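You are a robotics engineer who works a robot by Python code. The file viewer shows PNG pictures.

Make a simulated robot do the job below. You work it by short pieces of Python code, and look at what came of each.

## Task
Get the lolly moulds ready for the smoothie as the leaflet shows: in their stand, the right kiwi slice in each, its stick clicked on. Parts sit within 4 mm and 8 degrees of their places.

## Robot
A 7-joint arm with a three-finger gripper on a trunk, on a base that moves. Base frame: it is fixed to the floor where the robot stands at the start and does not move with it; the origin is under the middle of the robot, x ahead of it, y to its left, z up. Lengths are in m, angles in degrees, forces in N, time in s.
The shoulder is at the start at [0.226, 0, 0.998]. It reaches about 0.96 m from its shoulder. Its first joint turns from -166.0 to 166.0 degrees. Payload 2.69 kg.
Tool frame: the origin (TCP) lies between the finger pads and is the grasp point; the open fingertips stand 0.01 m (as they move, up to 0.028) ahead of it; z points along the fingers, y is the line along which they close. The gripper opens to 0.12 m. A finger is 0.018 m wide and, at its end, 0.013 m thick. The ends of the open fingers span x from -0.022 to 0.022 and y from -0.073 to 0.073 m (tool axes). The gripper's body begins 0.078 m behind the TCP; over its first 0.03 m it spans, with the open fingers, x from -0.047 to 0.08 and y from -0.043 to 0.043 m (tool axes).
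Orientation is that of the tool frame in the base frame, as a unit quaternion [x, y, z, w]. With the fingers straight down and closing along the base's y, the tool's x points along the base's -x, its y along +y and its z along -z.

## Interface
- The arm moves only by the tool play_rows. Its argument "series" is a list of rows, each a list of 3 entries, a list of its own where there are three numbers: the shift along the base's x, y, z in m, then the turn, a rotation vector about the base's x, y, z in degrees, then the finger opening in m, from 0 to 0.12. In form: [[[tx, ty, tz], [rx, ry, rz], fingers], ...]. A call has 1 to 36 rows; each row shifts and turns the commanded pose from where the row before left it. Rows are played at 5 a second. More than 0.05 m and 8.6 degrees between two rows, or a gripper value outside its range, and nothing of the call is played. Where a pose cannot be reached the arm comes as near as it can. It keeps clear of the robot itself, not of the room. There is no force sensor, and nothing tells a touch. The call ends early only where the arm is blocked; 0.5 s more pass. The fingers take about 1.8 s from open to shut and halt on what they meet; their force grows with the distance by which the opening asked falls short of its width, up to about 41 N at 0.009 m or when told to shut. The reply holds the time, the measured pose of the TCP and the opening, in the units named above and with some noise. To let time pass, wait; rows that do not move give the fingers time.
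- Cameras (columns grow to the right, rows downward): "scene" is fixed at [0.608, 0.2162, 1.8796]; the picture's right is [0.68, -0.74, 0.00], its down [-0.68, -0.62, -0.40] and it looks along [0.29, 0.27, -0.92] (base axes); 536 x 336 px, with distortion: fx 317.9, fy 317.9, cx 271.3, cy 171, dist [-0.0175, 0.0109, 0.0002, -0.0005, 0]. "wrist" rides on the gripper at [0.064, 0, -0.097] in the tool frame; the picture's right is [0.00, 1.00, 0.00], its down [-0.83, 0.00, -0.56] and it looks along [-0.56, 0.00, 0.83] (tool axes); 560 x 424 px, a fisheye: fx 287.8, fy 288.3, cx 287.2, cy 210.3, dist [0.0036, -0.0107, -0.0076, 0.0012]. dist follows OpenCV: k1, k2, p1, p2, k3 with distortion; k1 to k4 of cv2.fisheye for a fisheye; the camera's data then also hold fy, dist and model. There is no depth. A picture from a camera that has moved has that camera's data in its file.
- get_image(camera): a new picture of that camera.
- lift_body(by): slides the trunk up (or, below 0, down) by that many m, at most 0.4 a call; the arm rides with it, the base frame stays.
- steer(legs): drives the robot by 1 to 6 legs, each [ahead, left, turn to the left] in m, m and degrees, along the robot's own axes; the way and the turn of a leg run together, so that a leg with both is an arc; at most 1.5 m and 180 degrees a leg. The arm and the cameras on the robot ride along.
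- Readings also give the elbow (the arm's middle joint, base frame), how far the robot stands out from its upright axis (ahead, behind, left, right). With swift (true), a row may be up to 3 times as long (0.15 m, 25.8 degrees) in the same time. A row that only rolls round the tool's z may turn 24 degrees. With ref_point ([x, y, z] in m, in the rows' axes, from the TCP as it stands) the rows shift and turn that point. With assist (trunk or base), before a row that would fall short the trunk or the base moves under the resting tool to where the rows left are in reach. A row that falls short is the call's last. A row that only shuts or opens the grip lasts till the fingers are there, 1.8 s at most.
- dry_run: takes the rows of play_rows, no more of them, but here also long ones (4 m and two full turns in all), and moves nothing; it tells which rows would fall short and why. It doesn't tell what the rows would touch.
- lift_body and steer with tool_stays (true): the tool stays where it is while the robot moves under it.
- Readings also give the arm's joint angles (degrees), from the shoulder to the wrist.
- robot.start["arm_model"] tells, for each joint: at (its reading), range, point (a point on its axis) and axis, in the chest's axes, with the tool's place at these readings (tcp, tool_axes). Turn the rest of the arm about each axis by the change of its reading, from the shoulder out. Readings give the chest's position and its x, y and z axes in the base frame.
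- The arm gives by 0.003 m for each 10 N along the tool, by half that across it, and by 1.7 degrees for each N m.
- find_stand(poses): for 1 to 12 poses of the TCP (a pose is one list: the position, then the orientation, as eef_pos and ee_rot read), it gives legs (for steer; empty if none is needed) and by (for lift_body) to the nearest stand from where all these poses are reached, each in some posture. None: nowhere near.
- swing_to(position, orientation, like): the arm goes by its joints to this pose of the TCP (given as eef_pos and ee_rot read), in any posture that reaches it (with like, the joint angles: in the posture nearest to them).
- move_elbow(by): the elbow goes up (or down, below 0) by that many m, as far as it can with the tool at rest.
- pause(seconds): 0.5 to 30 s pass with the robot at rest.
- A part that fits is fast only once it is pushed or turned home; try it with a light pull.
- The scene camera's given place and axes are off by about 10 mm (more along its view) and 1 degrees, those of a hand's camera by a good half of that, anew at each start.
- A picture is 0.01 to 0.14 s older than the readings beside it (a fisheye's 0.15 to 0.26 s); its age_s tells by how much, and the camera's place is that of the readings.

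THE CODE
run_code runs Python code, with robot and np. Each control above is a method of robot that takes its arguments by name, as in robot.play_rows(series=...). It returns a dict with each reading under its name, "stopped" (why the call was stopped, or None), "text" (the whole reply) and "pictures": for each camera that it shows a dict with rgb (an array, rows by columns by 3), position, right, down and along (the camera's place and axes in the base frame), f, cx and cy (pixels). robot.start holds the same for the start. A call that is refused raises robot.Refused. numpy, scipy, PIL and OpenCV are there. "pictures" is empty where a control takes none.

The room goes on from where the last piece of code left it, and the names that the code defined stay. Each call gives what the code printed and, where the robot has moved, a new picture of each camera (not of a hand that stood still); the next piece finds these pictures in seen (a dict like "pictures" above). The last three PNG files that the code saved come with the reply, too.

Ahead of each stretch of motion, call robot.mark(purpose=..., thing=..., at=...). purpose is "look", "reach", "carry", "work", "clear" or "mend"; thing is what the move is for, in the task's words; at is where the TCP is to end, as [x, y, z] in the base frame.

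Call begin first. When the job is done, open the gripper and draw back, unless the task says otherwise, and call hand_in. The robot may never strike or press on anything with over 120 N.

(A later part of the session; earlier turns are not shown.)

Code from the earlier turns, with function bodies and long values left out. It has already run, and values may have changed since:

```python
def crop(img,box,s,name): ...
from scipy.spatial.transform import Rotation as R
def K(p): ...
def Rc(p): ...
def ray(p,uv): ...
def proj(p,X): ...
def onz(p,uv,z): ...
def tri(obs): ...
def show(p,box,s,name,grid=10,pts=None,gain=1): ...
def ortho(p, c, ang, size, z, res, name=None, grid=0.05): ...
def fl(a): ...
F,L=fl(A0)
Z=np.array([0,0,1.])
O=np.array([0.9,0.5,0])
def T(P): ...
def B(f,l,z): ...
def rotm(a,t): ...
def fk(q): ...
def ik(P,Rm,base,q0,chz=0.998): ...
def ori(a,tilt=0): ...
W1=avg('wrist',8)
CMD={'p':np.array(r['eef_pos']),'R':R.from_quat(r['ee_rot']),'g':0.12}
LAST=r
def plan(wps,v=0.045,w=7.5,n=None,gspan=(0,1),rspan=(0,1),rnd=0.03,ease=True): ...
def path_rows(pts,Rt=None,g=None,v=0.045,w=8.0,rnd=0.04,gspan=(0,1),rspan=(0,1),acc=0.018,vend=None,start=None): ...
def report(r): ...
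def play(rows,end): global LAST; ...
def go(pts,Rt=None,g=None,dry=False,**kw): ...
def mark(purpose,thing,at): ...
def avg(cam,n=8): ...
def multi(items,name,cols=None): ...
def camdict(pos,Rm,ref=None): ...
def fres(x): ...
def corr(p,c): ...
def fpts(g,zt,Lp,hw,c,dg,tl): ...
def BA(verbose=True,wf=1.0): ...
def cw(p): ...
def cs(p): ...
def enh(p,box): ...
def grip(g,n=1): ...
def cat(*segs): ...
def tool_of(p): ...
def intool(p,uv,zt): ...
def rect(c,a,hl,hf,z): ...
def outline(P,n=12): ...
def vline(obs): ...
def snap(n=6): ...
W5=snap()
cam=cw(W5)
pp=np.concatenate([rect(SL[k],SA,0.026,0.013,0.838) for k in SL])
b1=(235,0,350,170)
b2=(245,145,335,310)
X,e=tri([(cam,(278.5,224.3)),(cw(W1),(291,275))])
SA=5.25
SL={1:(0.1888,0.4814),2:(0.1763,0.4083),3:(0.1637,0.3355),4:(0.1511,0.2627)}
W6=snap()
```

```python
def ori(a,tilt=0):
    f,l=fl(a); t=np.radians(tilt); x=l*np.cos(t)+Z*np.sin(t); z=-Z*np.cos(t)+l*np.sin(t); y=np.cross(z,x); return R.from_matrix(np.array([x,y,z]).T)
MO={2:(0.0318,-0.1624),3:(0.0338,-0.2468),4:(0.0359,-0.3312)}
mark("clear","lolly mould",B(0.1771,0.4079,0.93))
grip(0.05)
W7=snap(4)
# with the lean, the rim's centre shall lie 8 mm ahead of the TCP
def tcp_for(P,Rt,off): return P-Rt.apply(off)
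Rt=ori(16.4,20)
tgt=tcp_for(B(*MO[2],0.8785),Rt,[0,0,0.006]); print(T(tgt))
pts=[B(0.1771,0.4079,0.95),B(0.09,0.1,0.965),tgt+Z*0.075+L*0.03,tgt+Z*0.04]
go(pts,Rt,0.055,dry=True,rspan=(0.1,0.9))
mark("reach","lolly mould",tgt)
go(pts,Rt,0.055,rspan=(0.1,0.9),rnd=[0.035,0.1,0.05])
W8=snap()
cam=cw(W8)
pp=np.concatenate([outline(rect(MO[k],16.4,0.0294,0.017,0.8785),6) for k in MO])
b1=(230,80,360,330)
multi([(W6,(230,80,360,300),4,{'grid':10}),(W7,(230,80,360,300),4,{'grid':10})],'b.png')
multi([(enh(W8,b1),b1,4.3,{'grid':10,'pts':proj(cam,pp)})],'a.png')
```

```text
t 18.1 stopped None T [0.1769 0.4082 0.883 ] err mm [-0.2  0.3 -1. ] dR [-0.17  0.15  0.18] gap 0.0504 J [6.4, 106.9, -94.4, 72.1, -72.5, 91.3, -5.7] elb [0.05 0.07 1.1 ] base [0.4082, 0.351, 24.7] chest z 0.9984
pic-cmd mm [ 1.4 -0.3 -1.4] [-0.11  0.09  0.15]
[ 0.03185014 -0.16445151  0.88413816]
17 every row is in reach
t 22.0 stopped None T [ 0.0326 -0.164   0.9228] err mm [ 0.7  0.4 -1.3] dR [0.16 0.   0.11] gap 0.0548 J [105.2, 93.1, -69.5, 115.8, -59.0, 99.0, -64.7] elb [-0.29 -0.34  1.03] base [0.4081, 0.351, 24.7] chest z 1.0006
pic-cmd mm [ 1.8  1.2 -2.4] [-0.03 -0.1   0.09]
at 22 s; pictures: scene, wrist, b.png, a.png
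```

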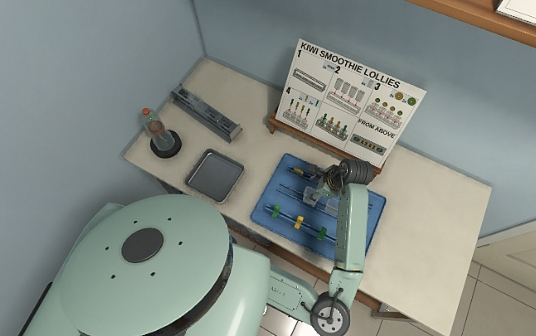

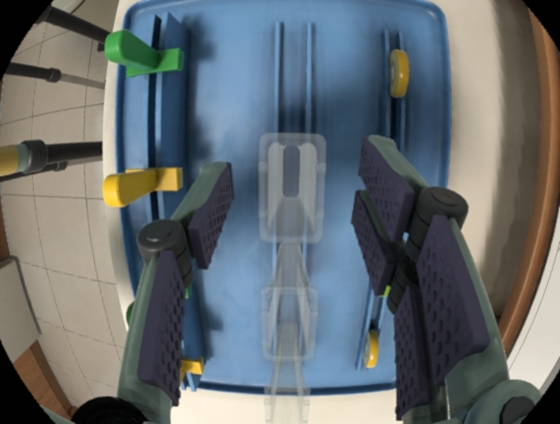

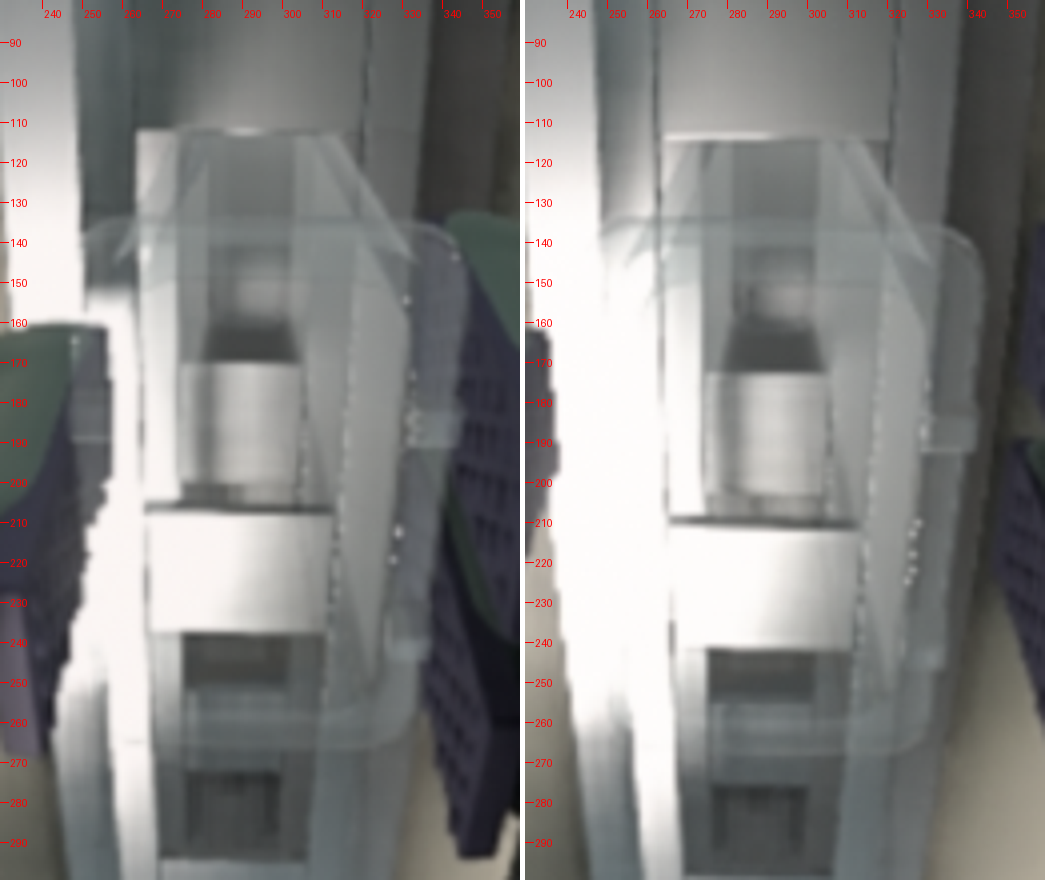

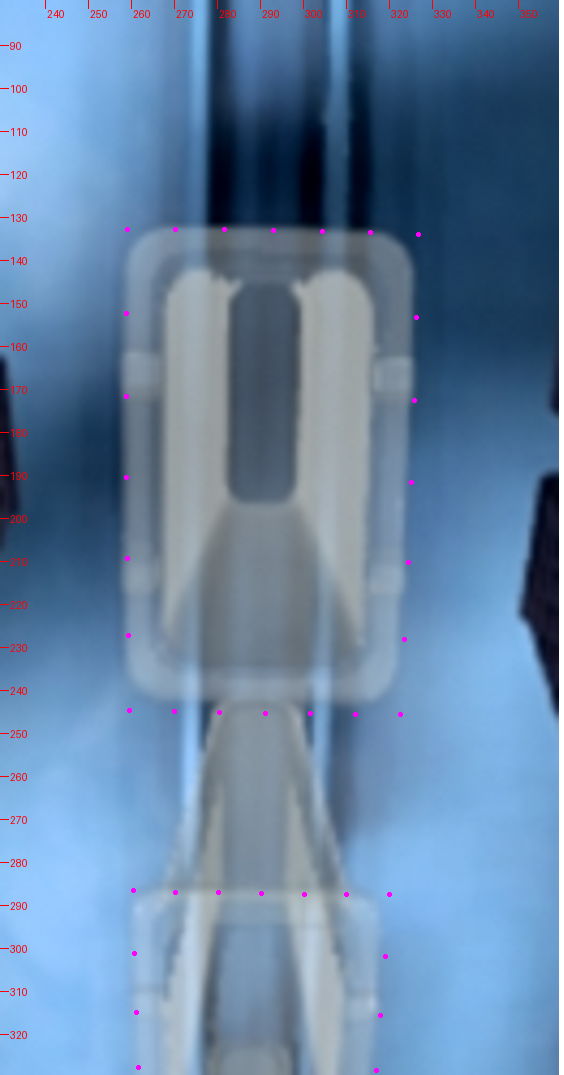

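```python
tgt=tcp_for(B(0.0314,-0.1618,0.8775),Rt,[0,0,0.006])
play(*cat(([tgt],dict(g=0.046,acc=0.012)),('g',0.028)))
W9=snap()
b1=(220,120,370,330)
multi([(enh(W9,b1),b1,5,{'grid':10})],'a.png')
print(T(CMD['p']))
```

```text
t 24.0 stopped None T [ 0.033  -0.164   0.8824] err mm [ 1.5 -0.2 -0.7] dR [0.16 0.   0.11] gap 0.033 J [106.0, 89.8, -73.6, 118.0, -63.6, 96.8, -65.6] elb [-0.3  -0.34  1.01] base [0.4081, 0.351, 24.7] chest z 1.0006
pic-cmd mm [ 1.6  0.7 -2.2] [-0.06 -0.15  0.15]
[ 0.03145014 -0.16385151  0.88313816]
at 24 s; pictures: scene, wrist, a.png
```

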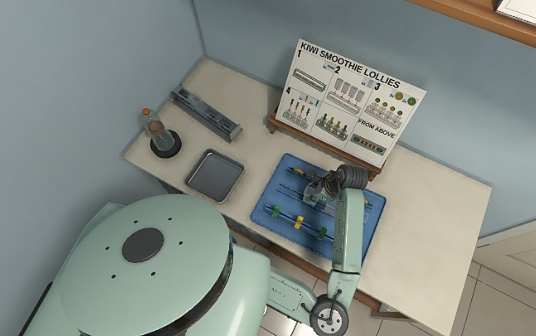

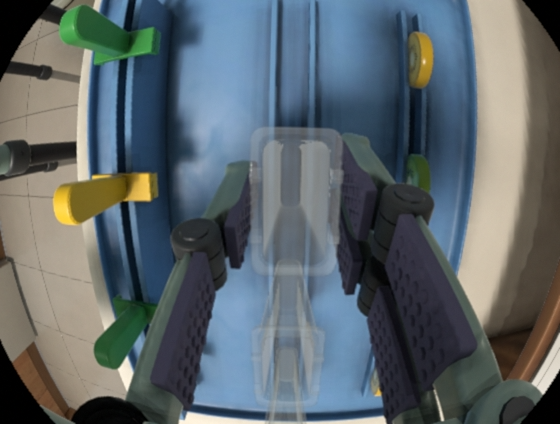

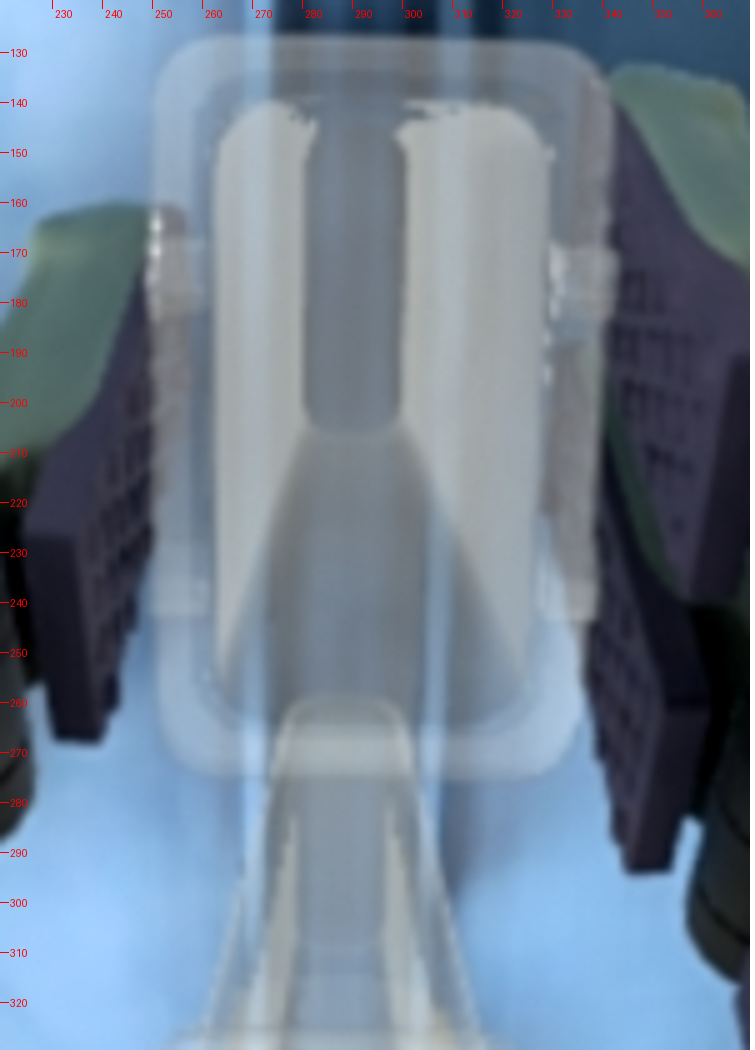

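```python
Rs=ori(SA,20)
tg=tcp_for(B(*SL[1],0.8775),Rs,[0,-0.0007,0.006]); print(T(tg))
p0=CMD['p']
pts=[p0+Z*0.06,B(0.11,0.15,0.995),tg+Z*0.115,tg+Z*0.072]
go(pts,Rs,dry=True,rspan=(0.12,0.85))
mark("carry","lolly mould",tg)
go(pts,Rs,rspan=(0.12,0.85),acc=0.012,rnd=[0.04,0.1,0.03])
W10=snap()
cam=cw(W10)
pp=np.concatenate([rect(SL[k],SA,0.0265,0.013,0.838) for k in SL]+[rect(SL[2],SA,0.0294,0.017,0.878)])
b1=(220,80,370,360)
multi([(enh(W10,b1),b1,4,{'grid':10,'pts':proj(cam,pp)}),(W9,b1,4,{'grid':10})],'a.png')
```

```text
[0.18914236 0.47925898 0.88313816]
19 every row is in reach
t 28.5 stopped None T [0.1884 0.4792 0.9545] err mm [-0.7 -0.1 -0.6] dR [0.06 0.05 0.11] gap 0.033 J [6.6, 107.0, -86.0, 70.0, -73.2, 79.5, -5.6] elb [0.05 0.07 1.11] base [0.4081, 0.351, 24.7] chest z 0.999
pic-cmd mm [ 0.4  2.1 -2.4] [ 0.01 -0.04  0.07]
at 28 s; pictures: scene, wrist, a.png
```

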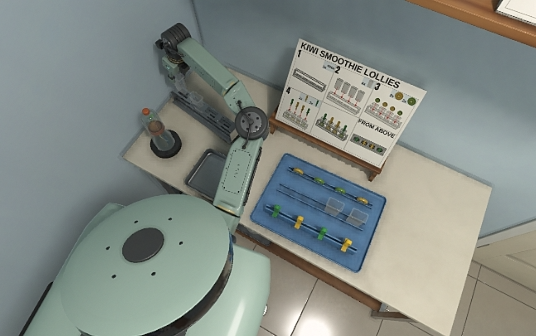

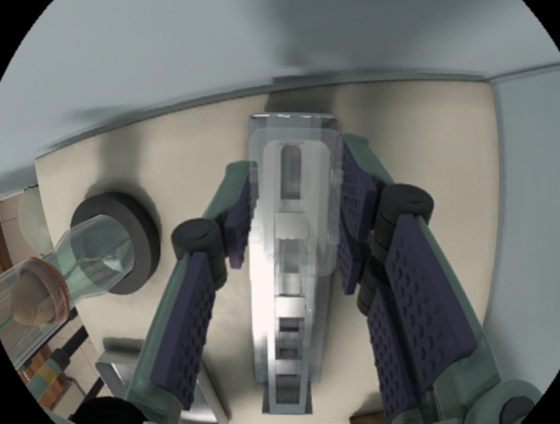

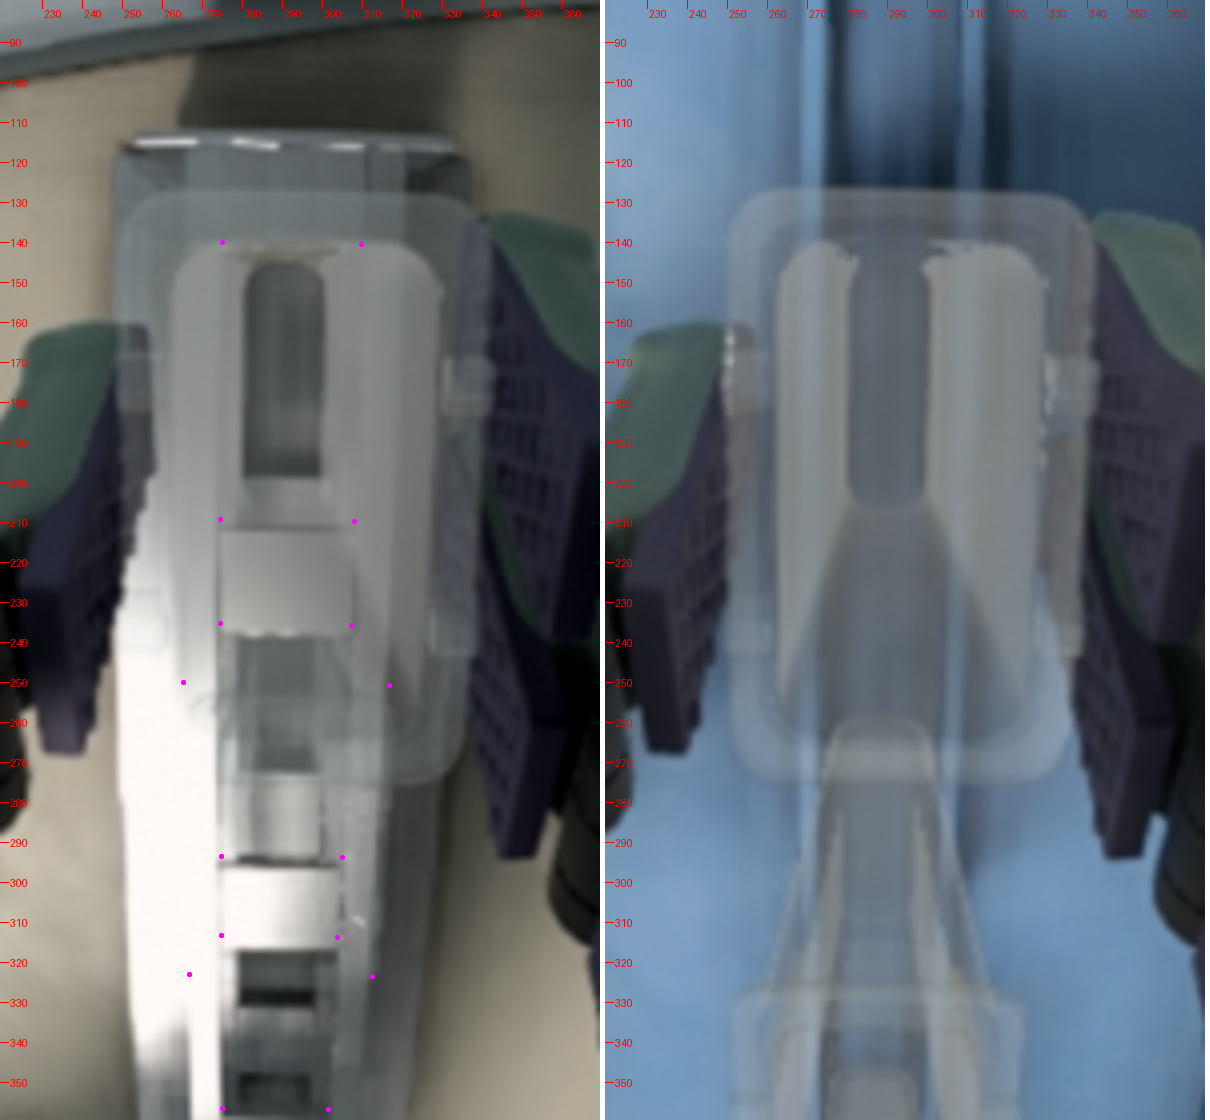

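```python
t,Rt_=tool_of(W10); print(T(t).round(4))
zr=t[2]-0.0056
P=T(onz(cam,[(249.5,160),(341.5,160),(250,240),(338,240),(295,127.3),(293,275.3)],zr)); print(P.round(4))
rimc=(P[4]+P[5])/2; print('rim centre',rimc.round(4), 'len',np.linalg.norm(P[4]-P[5]),'w',np.linalg.norm(P[0]-P[1]),(P[0]+P[1]+P[2]+P[3])/4)
P=T(onz(cam,[(280.3,175),(300.3,175),(290.5,143.5),(289.8,206.5)],zr-0.089)); print(P.round(4),P.mean(0))
P=T(onz(cam,[(274,211.5),(308,211.7),(274,238),(307,238),(274.5,296),(304.5,296.3)],0.838)); print(P.round(4))
f5,l5=fl(SA); print('slot1',((P[0]+P[1])/2+0.0265*T(O+l5)).round(4),'slot2',((P[2]+P[3]+P[4]+P[5])/4).round(4))
```

```text
[0.1891 0.4799 0.9541]
[[0.1753 0.5022 0.9485]
 [0.2091 0.4969 0.9485]
 [0.1698 0.4715 0.9485]
 [0.2041 0.4661 0.9485]
 [0.1938 0.5114 0.9485]
 [0.1842 0.4538 0.9485]]
rim centre [0.189  0.4826 0.9485] len 0.058379414945683245 w 0.03418881882859672 [0.18959612 0.48417998 0.94853206]
[[0.1813 0.4854 0.8595]
 [0.1947 0.4832 0.8595]
 [0.1915 0.5054 0.8595]
 [0.1843 0.4626 0.8595]] [0.18792611 0.48416743 0.85953206]
[[0.1708 0.4558 0.838 ]
 [0.1968 0.4516 0.838 ]
 [0.1671 0.4344 0.838 ]
 [0.1931 0.4304 0.838 ]
 [0.1583 0.382  0.838 ]
 [0.1839 0.3777 0.838 ]]
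slot1 [0.1883 0.4798 0.838 ] slot2 [0.1756 0.4061 0.838 ]
at 28 s; pictures: none, as the robot has not moved
```

```python
tg2=tg+B(-0.0003,-0.0033,0)-O
go([tg2+Z*0.056,tg2+Z*0.0005],v=0.014,acc=0.008,vend=0.005,rnd=0.01)
W11=snap()
cam=cw(W11)
pp=np.concatenate([rect(SL[k],SA,0.0265,0.013,0.838) for k in SL]+[rect(SL[2],SA,0.0294,0.017,0.878)])
b1=(220,80,370,420)
multi([(W10,b1,3.2,{'grid':10}),(W11,b1,3.2,{'grid':10,'pts':proj(cam,pp)})],'a.png')
```

```text
t 30.2 stopped None T [0.1895 0.4764 0.8841] err mm [0.6 0.4 0.5] dR [0.06 0.05 0.11] gap 0.033 J [8.8, 102.3, -89.4, 75.6, -76.9, 73.6, -3.8] elb [0.06 0.06 1.08] base [0.4081, 0.351, 24.7] chest z 0.9991
pic-cmd mm [1.1 1.6 1.4] [-0.02 -0.08  0.12]
at 30 s; pictures: scene, wrist, a.png
```

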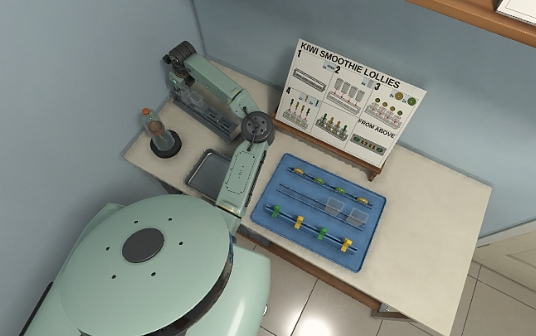

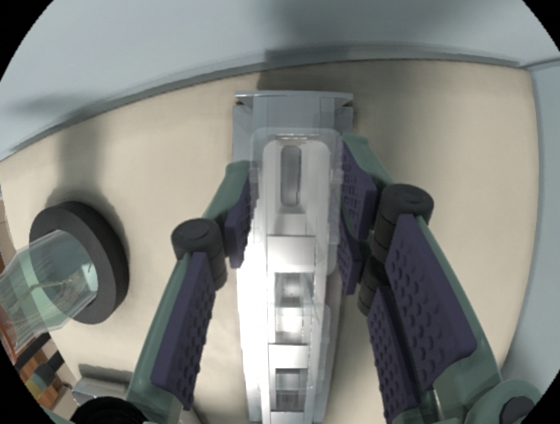

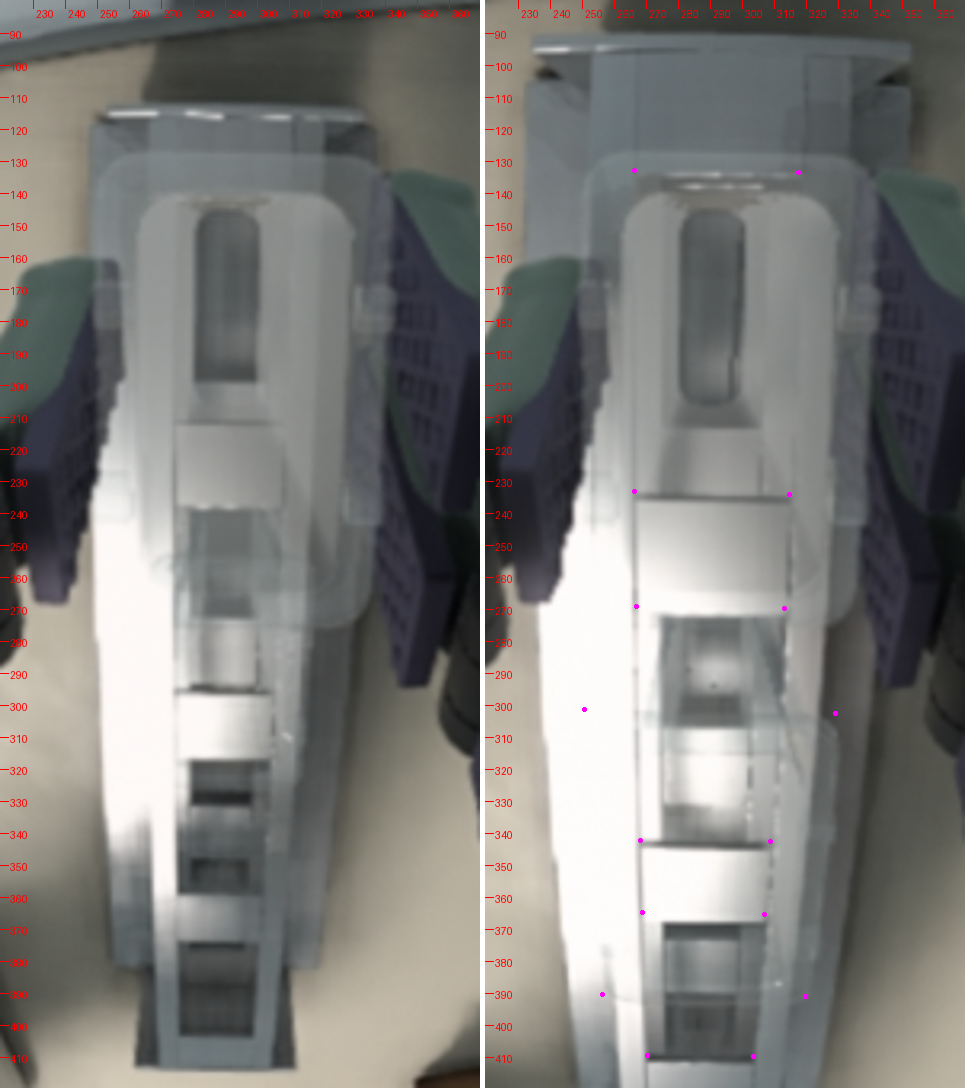

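```python
mark("clear","lolly mould",CMD['p']+Z*0.05)
grip(0.05)
W12=snap(4)
def fetch_hover(tgt,Rt,g,hz=0.04,via=(0.09,0.1,0.965),up=0.06,dry=False):
    pts=[CMD['p']+Z*up,B(*via),tgt+Z*(hz+0.035)+L*0.03,tgt+Z*hz]
    return go(pts,Rt,g,rspan=(0.1,0.9),rnd=[0.035,0.1,0.05],dry=dry)
tgt=tcp_for(B(0.0334,-0.2465,0.8775),Rt,[0,0,0.006])
fetch_hover(tgt,Rt,0.055,dry=True)
mark("reach","lolly mould",tgt)
fetch_hover(tgt,Rt,0.055)
W13=snap()
cam=cw(W13)
pp=np.concatenate([outline(rect(c,16.4,0.0294,0.017,0.877),6) for c in [(0.0334,-0.2465),(0.0355,-0.3310)]])
b1=(230,110,360,380)
multi([(enh(W13,b1),b1,4,{'grid':10,'pts':proj(cam,pp)}),(W12,(220,80,370,420),3.2,{'grid':10})],'a.png')
```

```text
t 31.0 stopped None T [0.1882 0.4768 0.8827] err mm [-0.6  0.9 -0.9] dR [0.06 0.05 0.11] gap 0.0505 J [8.9, 102.2, -89.6, 75.7, -77.0, 73.4, -3.7] elb [0.06 0.05 1.07] base [0.4081, 0.351, 24.7] chest z 0.999
pic-cmd mm [1.  1.6 0. ] [-0.01 -0.12  0.11]
20 every row is in reach
t 35.4 stopped None T [ 0.0346 -0.2505  0.9217] err mm [ 1.2 -2.  -1.4] dR [0.07 0.22 0.24] gap 0.0544 J [108.8, 99.0, -75.8, 103.7, -57.4, 99.1, -81.2] elb [-0.31 -0.34  1.06] base [0.4082, 0.351, 24.7] chest z 0.9992
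pic-cmd mm [ 2.2 -0.9 -4.3] [0.09 0.2  0.35]
at 35 s; pictures: scene, wrist, a.png
```

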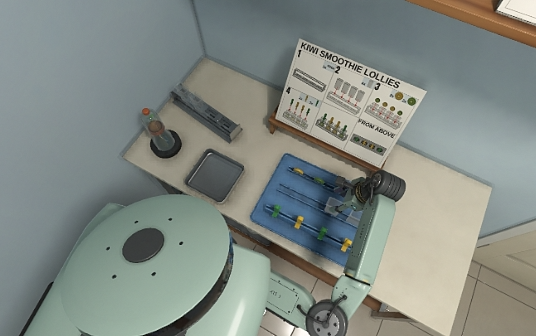

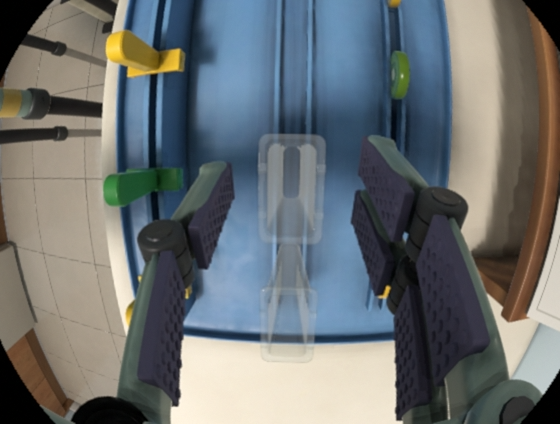

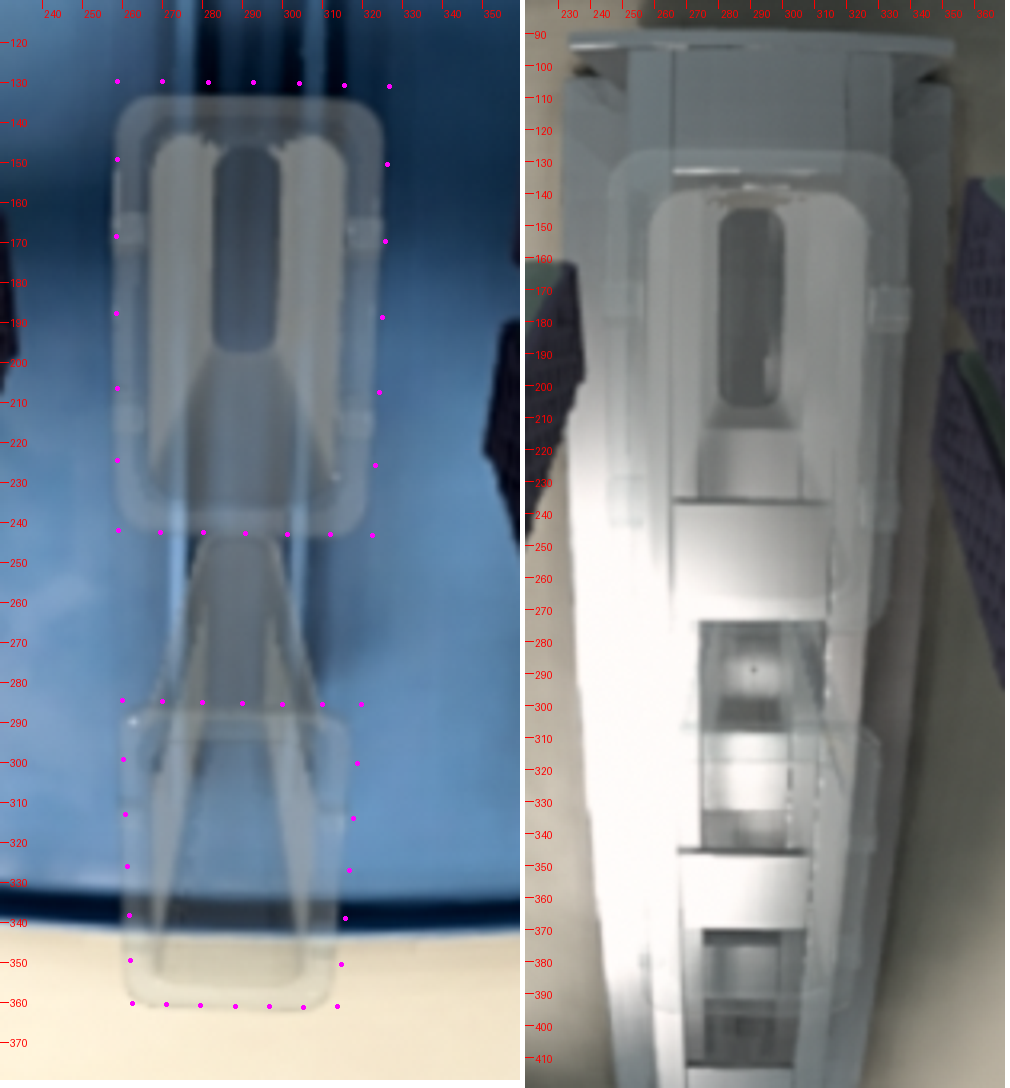

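```python
tgt=CMD['p']+B(-0.0008,0.0,-0.041)-O
play(*cat(([tgt],dict(g=0.046,acc=0.012)),('g',0.028)))
W14=snap(4)
assert 0.031<LAST['finger_gap']<0.035
tg=tcp_for(B(*SL[3],0.8775),Rs,[0,-0.0007,0.006])+B(-0.0003,-0.0025,0)-O; print(T(tg))
p0=CMD['p']
pts=[p0+Z*0.055,B(0.10,0.08,0.965),tg+Z*0.085,tg+Z*0.068]
mark("carry","lolly mould",tg)
go(pts,Rs,rspan=(0.12,0.85),acc=0.012,rnd=[0.04,0.1,0.03])
W15=snap()
cam=cw(W15)
pp=np.concatenate([rect(SL[k],SA,0.0265,0.013,0.838) for k in SL]+[rect(SL[2],SA,0.0294,0.017,0.878)])
b1=(220,0,370,330)
multi([(enh(W15,b1),b1,3.4,{'grid':10,'pts':proj(cam,pp)}),(W14,b1,3.4,{'grid':10})],'a.png')
```

```text
t 37.1 stopped None T [ 0.033  -0.2503  0.8814] err mm [ 0.3 -1.7 -0.7] dR [0.07 0.22 0.24] gap 0.0334 J [109.5, 96.4, -79.6, 106.1, -60.8, 95.9, -81.8] elb [-0.32 -0.34  1.05] base [0.4081, 0.351, 24.7] chest z 0.9996
pic-cmd mm [ 2.1 -0.2 -1.4] [0.07 0.15 0.35]
[0.16374236 0.33085898 0.88313816]
t 41.2 stopped None T [0.1646 0.3296 0.9525] err mm [ 0.9 -1.2  1.4] dR [-0.18 -0.07  0.26] gap 0.0334 J [33.0, 108.9, -80.6, 96.6, -68.5, 77.0, -4.7] elb [ 0.03 -0.09  1.12] base [0.4082, 0.3509, 24.7] chest z 0.9978
pic-cmd mm [ 2.6 -0.5  0.8] [-0.23 -0.1   0.23]
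at 41 s; pictures: scene, wrist, a.png
```

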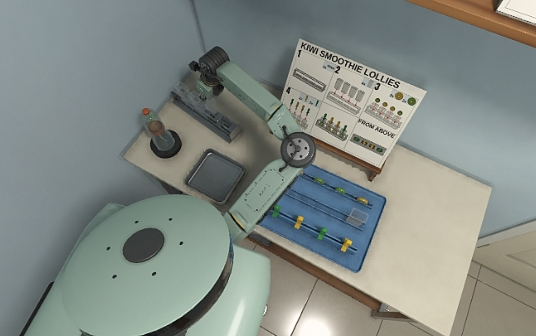

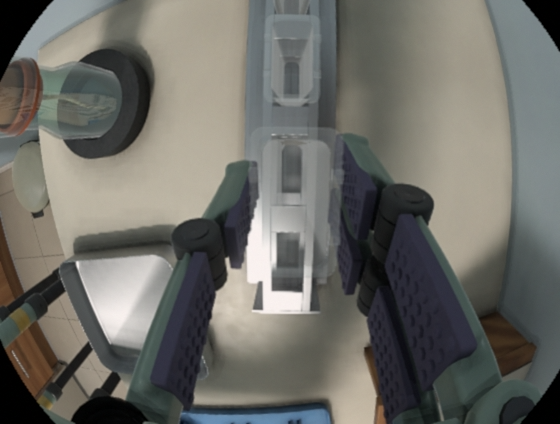

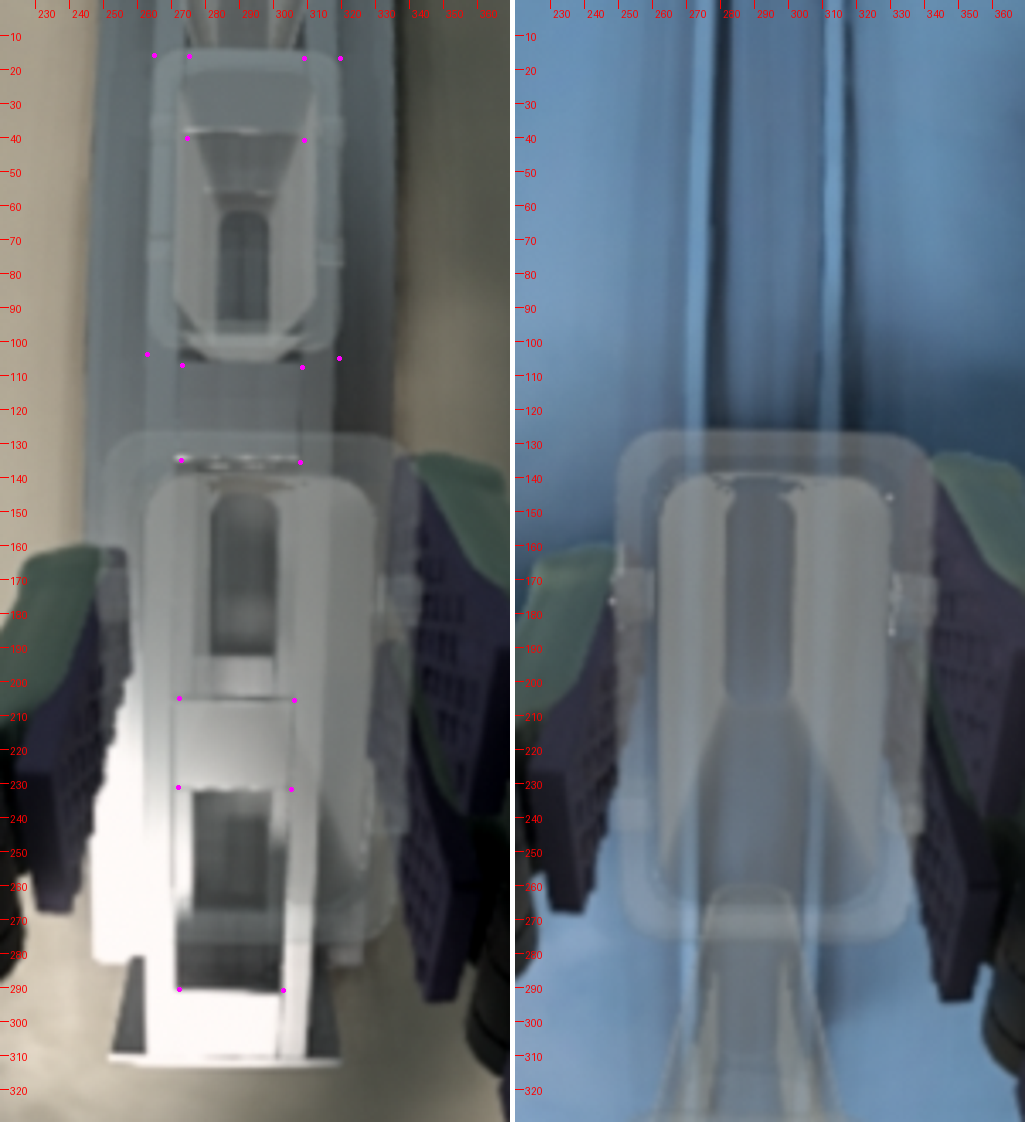

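```python
def mould_off(W,rim,bot,slot):
    cam=cw(W); t,_=tool_of(W); zr=t[2]-0.0056
    a=T(onz(cam,rim,zr)).mean(0); b=T(onz(cam,bot,zr-0.089)).mean(0); s=T(onz(cam,slot,0.838)).mean(0)
    print('rim',a.round(4),'bottom',b.round(4),'slot',s.round(4)); d=s-(a+b)/2; d[2]=0; print('shift',d.round(4)); return d
d=mould_off(W15,[(295,126.5),(293,276.5)],[(291.3,144),(290.5,207)],[(272,134.3),(307.7,134.7),(271,205.2),(305.7,205.6)])
assert np.abs(d).max()<0.005
tg2=tg+B(*d)-O
go([tg2+Z*0.054,tg2+Z*0.0005],v=0.014,acc=0.008,vend=0.005,rnd=0.01)
W16=snap(4)
b1=(220,0,370,400)
multi([(W15,b1,2.7,{'grid':10}),(W16,b1,2.7,{'grid':10})],'a.png')
```

```text
rim [0.1649 0.3327 0.9463] bottom [0.1642 0.3337 0.8573] slot [0.1632 0.3358 0.838 ]
shift [-0.0013  0.0026  0.    ]
t 42.9 stopped None T [0.1637 0.3333 0.8836] err mm [ 1.3 -0.1 -0. ] dR [-0.34 -0.08  0.26] gap 0.0334 J [33.0, 104.7, -86.3, 100.8, -74.1, 71.1, -2.7] elb [ 0.04 -0.09  1.09] base [0.4081, 0.3509, 24.7] chest z 0.9978
pic-cmd mm [ 2.1  0.5 -1.5] [-0.28 -0.19  0.18]
at 43 s; pictures: scene, wrist, a.png
```

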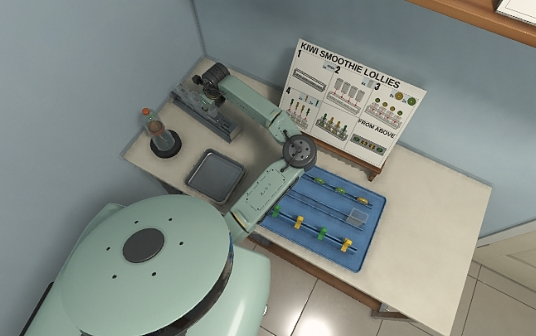

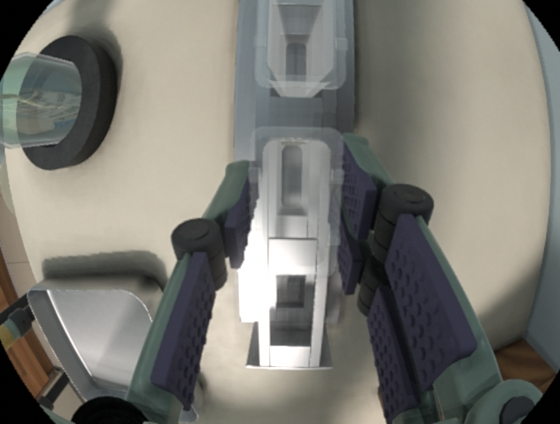

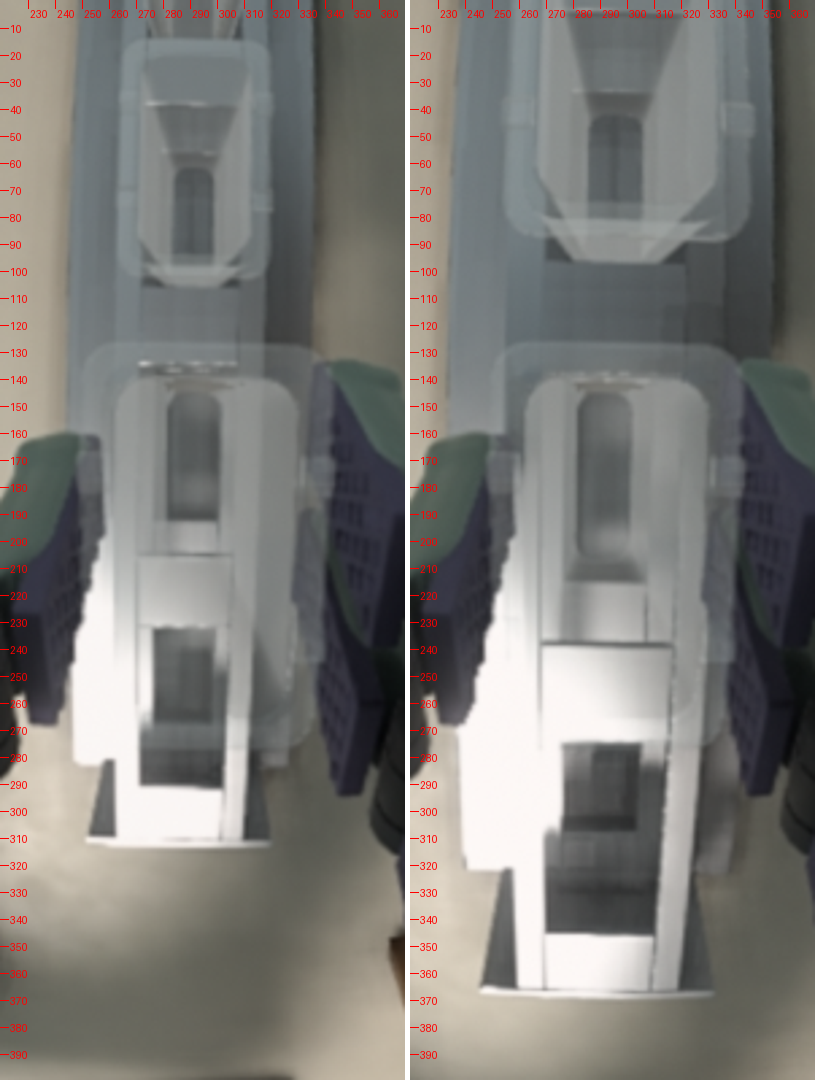

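```python
PL={1:B(0.18884,0.47596,0.8836),3:CMD['p'].copy()}
mark("clear","lolly mould",CMD['p']+Z*0.05)
grip(0.05)
W17=snap(4)
tgt=tcp_for(B(0.0347,-0.3311,0.8775),Rt,[0,0,0.006])
fetch_hover(tgt,Rt,0.055,via=(0.09,0.05,0.96),dry=True)
mark("reach","lolly mould",tgt)
fetch_hover(tgt,Rt,0.055,via=(0.09,0.05,0.96))
W18=snap()
b1=(240,110,345,270)
multi([(enh(W18,b1),b1,4.5,{'grid':10}),(enh(W8,b1),b1,4.5,{'grid':10}),(W17,(220,0,370,400),1.8,{'grid':20})],'a.png')
```

```text
t 43.7 stopped None T [0.1631 0.3327 0.8832] err mm [ 0.6 -0.7 -0.4] dR [-0.18 -0.07  0.26] gap 0.0504 J [33.0, 104.6, -86.3, 100.8, -74.0, 71.0, -2.8] elb [ 0.04 -0.09  1.09] base [0.4081, 0.351, 24.7] chest z 0.9977
pic-cmd mm [ 2.   0.8 -0.9] [-0.25 -0.06  0.2 ]
19 every row is in reach
t 48.1 stopped None T [ 0.0359 -0.333   0.9233] err mm [1.2 0.1 0.2] dR [-0.26  0.01  0.2 ] gap 0.0543 J [107.8, 102.3, -80.5, 89.4, -57.7, 102.0, -94.7] elb [-0.31 -0.33  1.08] base [0.4081, 0.351, 24.7] chest z 0.9965
pic-cmd mm [ 0.5  0.6 -0.2] [-0.22  0.03  0.11]
at 48 s; pictures: scene, wrist, a.png
```

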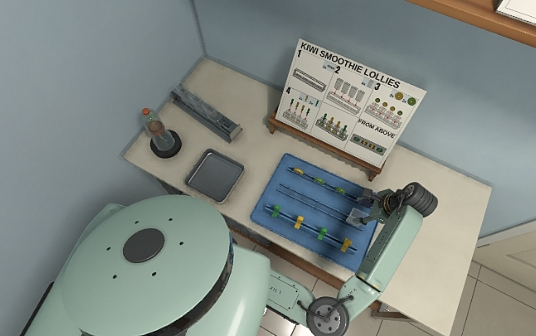

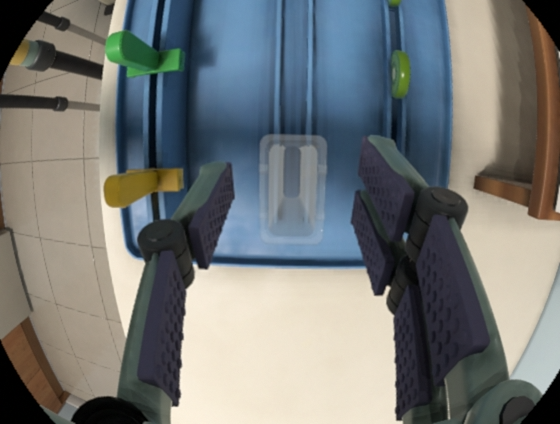

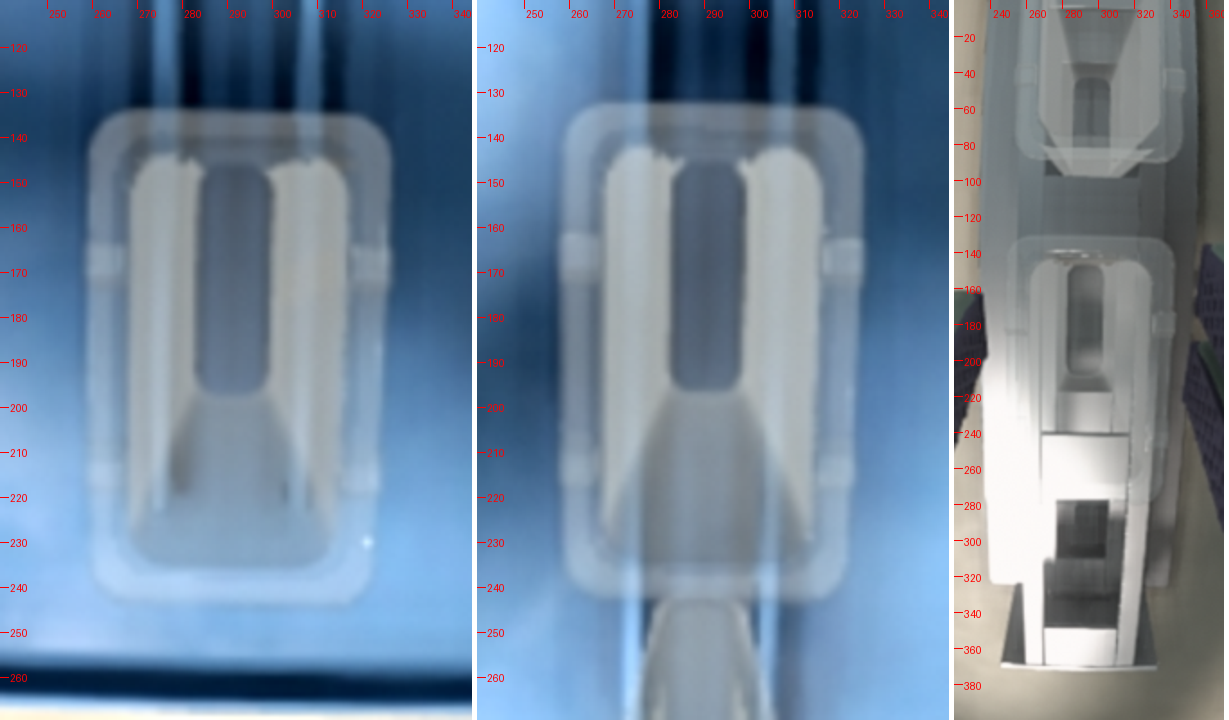

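```python
tgt=CMD['p']+B(0.0,0.0,-0.041)-O
play(*cat(([tgt],dict(g=0.046,acc=0.012)),('g',0.028)))
W19=snap(4)
assert 0.031<LAST['finger_gap']<0.035
tg=PL[3]+B(SL[4][0]-SL[3][0],SL[4][1]-SL[3][1]-0.0005,-0.0005)-O; print(T(tg))
p0=CMD['p']
pts=[p0+Z*0.055,B(0.095,0.0,0.965),tg+Z*0.085,tg+Z*0.068]
mark("carry","lolly mould",tg)
go(pts,Rs,rspan=(0.12,0.85),acc=0.012,rnd=[0.04,0.1,0.03])
W20=snap()
cam=cw(W20)
pp=np.concatenate([rect(SL[k],SA,0.0265,0.013,0.838) for k in SL]+[rect(SL[3],SA,0.0294,0.017,0.878)])
b1=(220,0,370,300)
multi([(enh(W20,b1),b1,3.6,{'grid':10,'pts':proj(cam,pp)}),(W19,b1,3.6,{'grid':10})],'a.png')
```

```text
t 50.1 stopped None T [ 0.0348 -0.3321  0.8819] err mm [ 0.1  1.  -0.2] dR [-0.26  0.04  0.04] gap 0.0334 J [108.5, 99.0, -83.0, 91.9, -60.9, 98.9, -94.8] elb [-0.31 -0.34  1.06] base [0.4081, 0.351, 24.7] chest z 0.9965
pic-cmd mm [2.5 1.7 0.7] [-0.19  0.07  0.09]
[0.14984021 0.26010971 0.88313816]
t 54.2 stopped None T [0.1506 0.2589 0.9525] err mm [ 0.8 -1.2  1.4] dR [0.06 0.05 0.11] gap 0.0334 J [44.8, 107.8, -77.0, 105.5, -66.8, 77.3, -6.9] elb [ 0.01 -0.15  1.12] base [0.4081, 0.351, 24.7] chest z 0.9981
pic-cmd mm [1.9 0.3 1. ] [ 0.13 -0.04  0.17]
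at 54 s; pictures: scene, wrist, a.png
```

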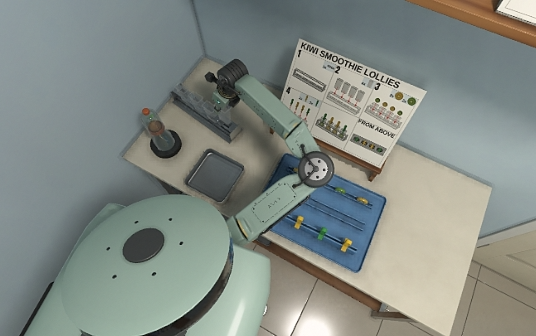

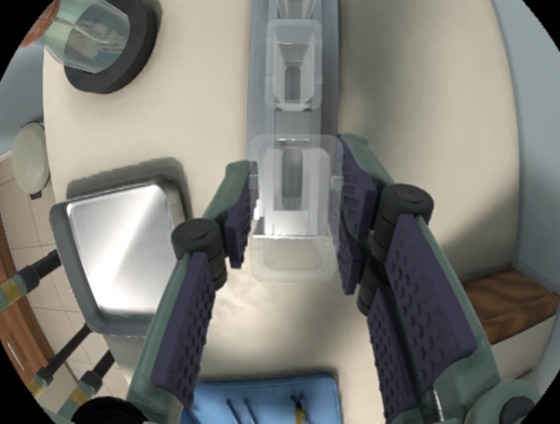

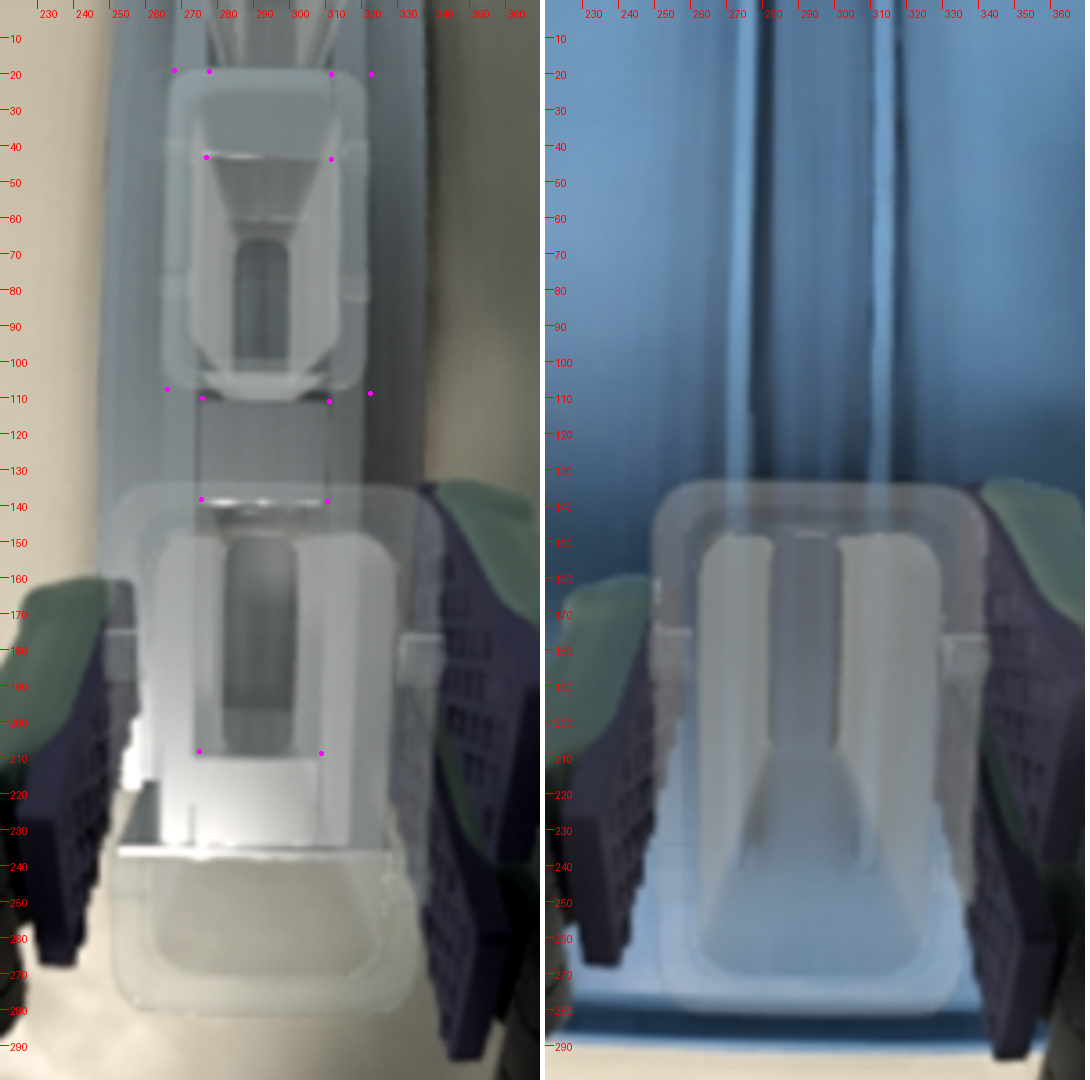

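```python
d=mould_off(W20,[(295,133.4),(293,281.7)],[(292,147.5),(291.2,209.7)],[(274.3,139),(310.3,139.4),(273.3,209.8),(308,210.2)])
assert np.abs(d).max()<0.005
tg2=tg+B(*d)-O
go([tg2+Z*0.054,tg2+Z*0.0005],v=0.014,acc=0.008,vend=0.005,rnd=0.01)
PL[4]=CMD['p'].copy()
W21=snap(4)
b1=(220,0,370,320)
multi([(W20,b1,3.2,{'grid':10}),(W21,b1,3.2,{'grid':10})],'a.png')
```

```text
rim [0.1503 0.2599 0.9463] bottom [0.1502 0.2614 0.8573] slot [0.1503 0.2619 0.838 ]
shift [0.     0.0013 0.    ]
t 56.1 stopped None T [0.1514 0.2606 0.8846] err mm [ 1.5 -0.8  1. ] dR [0.06 0.05 0.11] gap 0.0334 J [45.0, 103.6, -83.3, 109.6, -72.9, 71.6, -5.5] elb [ 0.01 -0.16  1.09] base [0.4081, 0.351, 24.7] chest z 0.998
pic-cmd mm [0.7 1.1 0.3] [0.07 0.05 0.16]
at 56 s; pictures: scene, wrist, a.png
```

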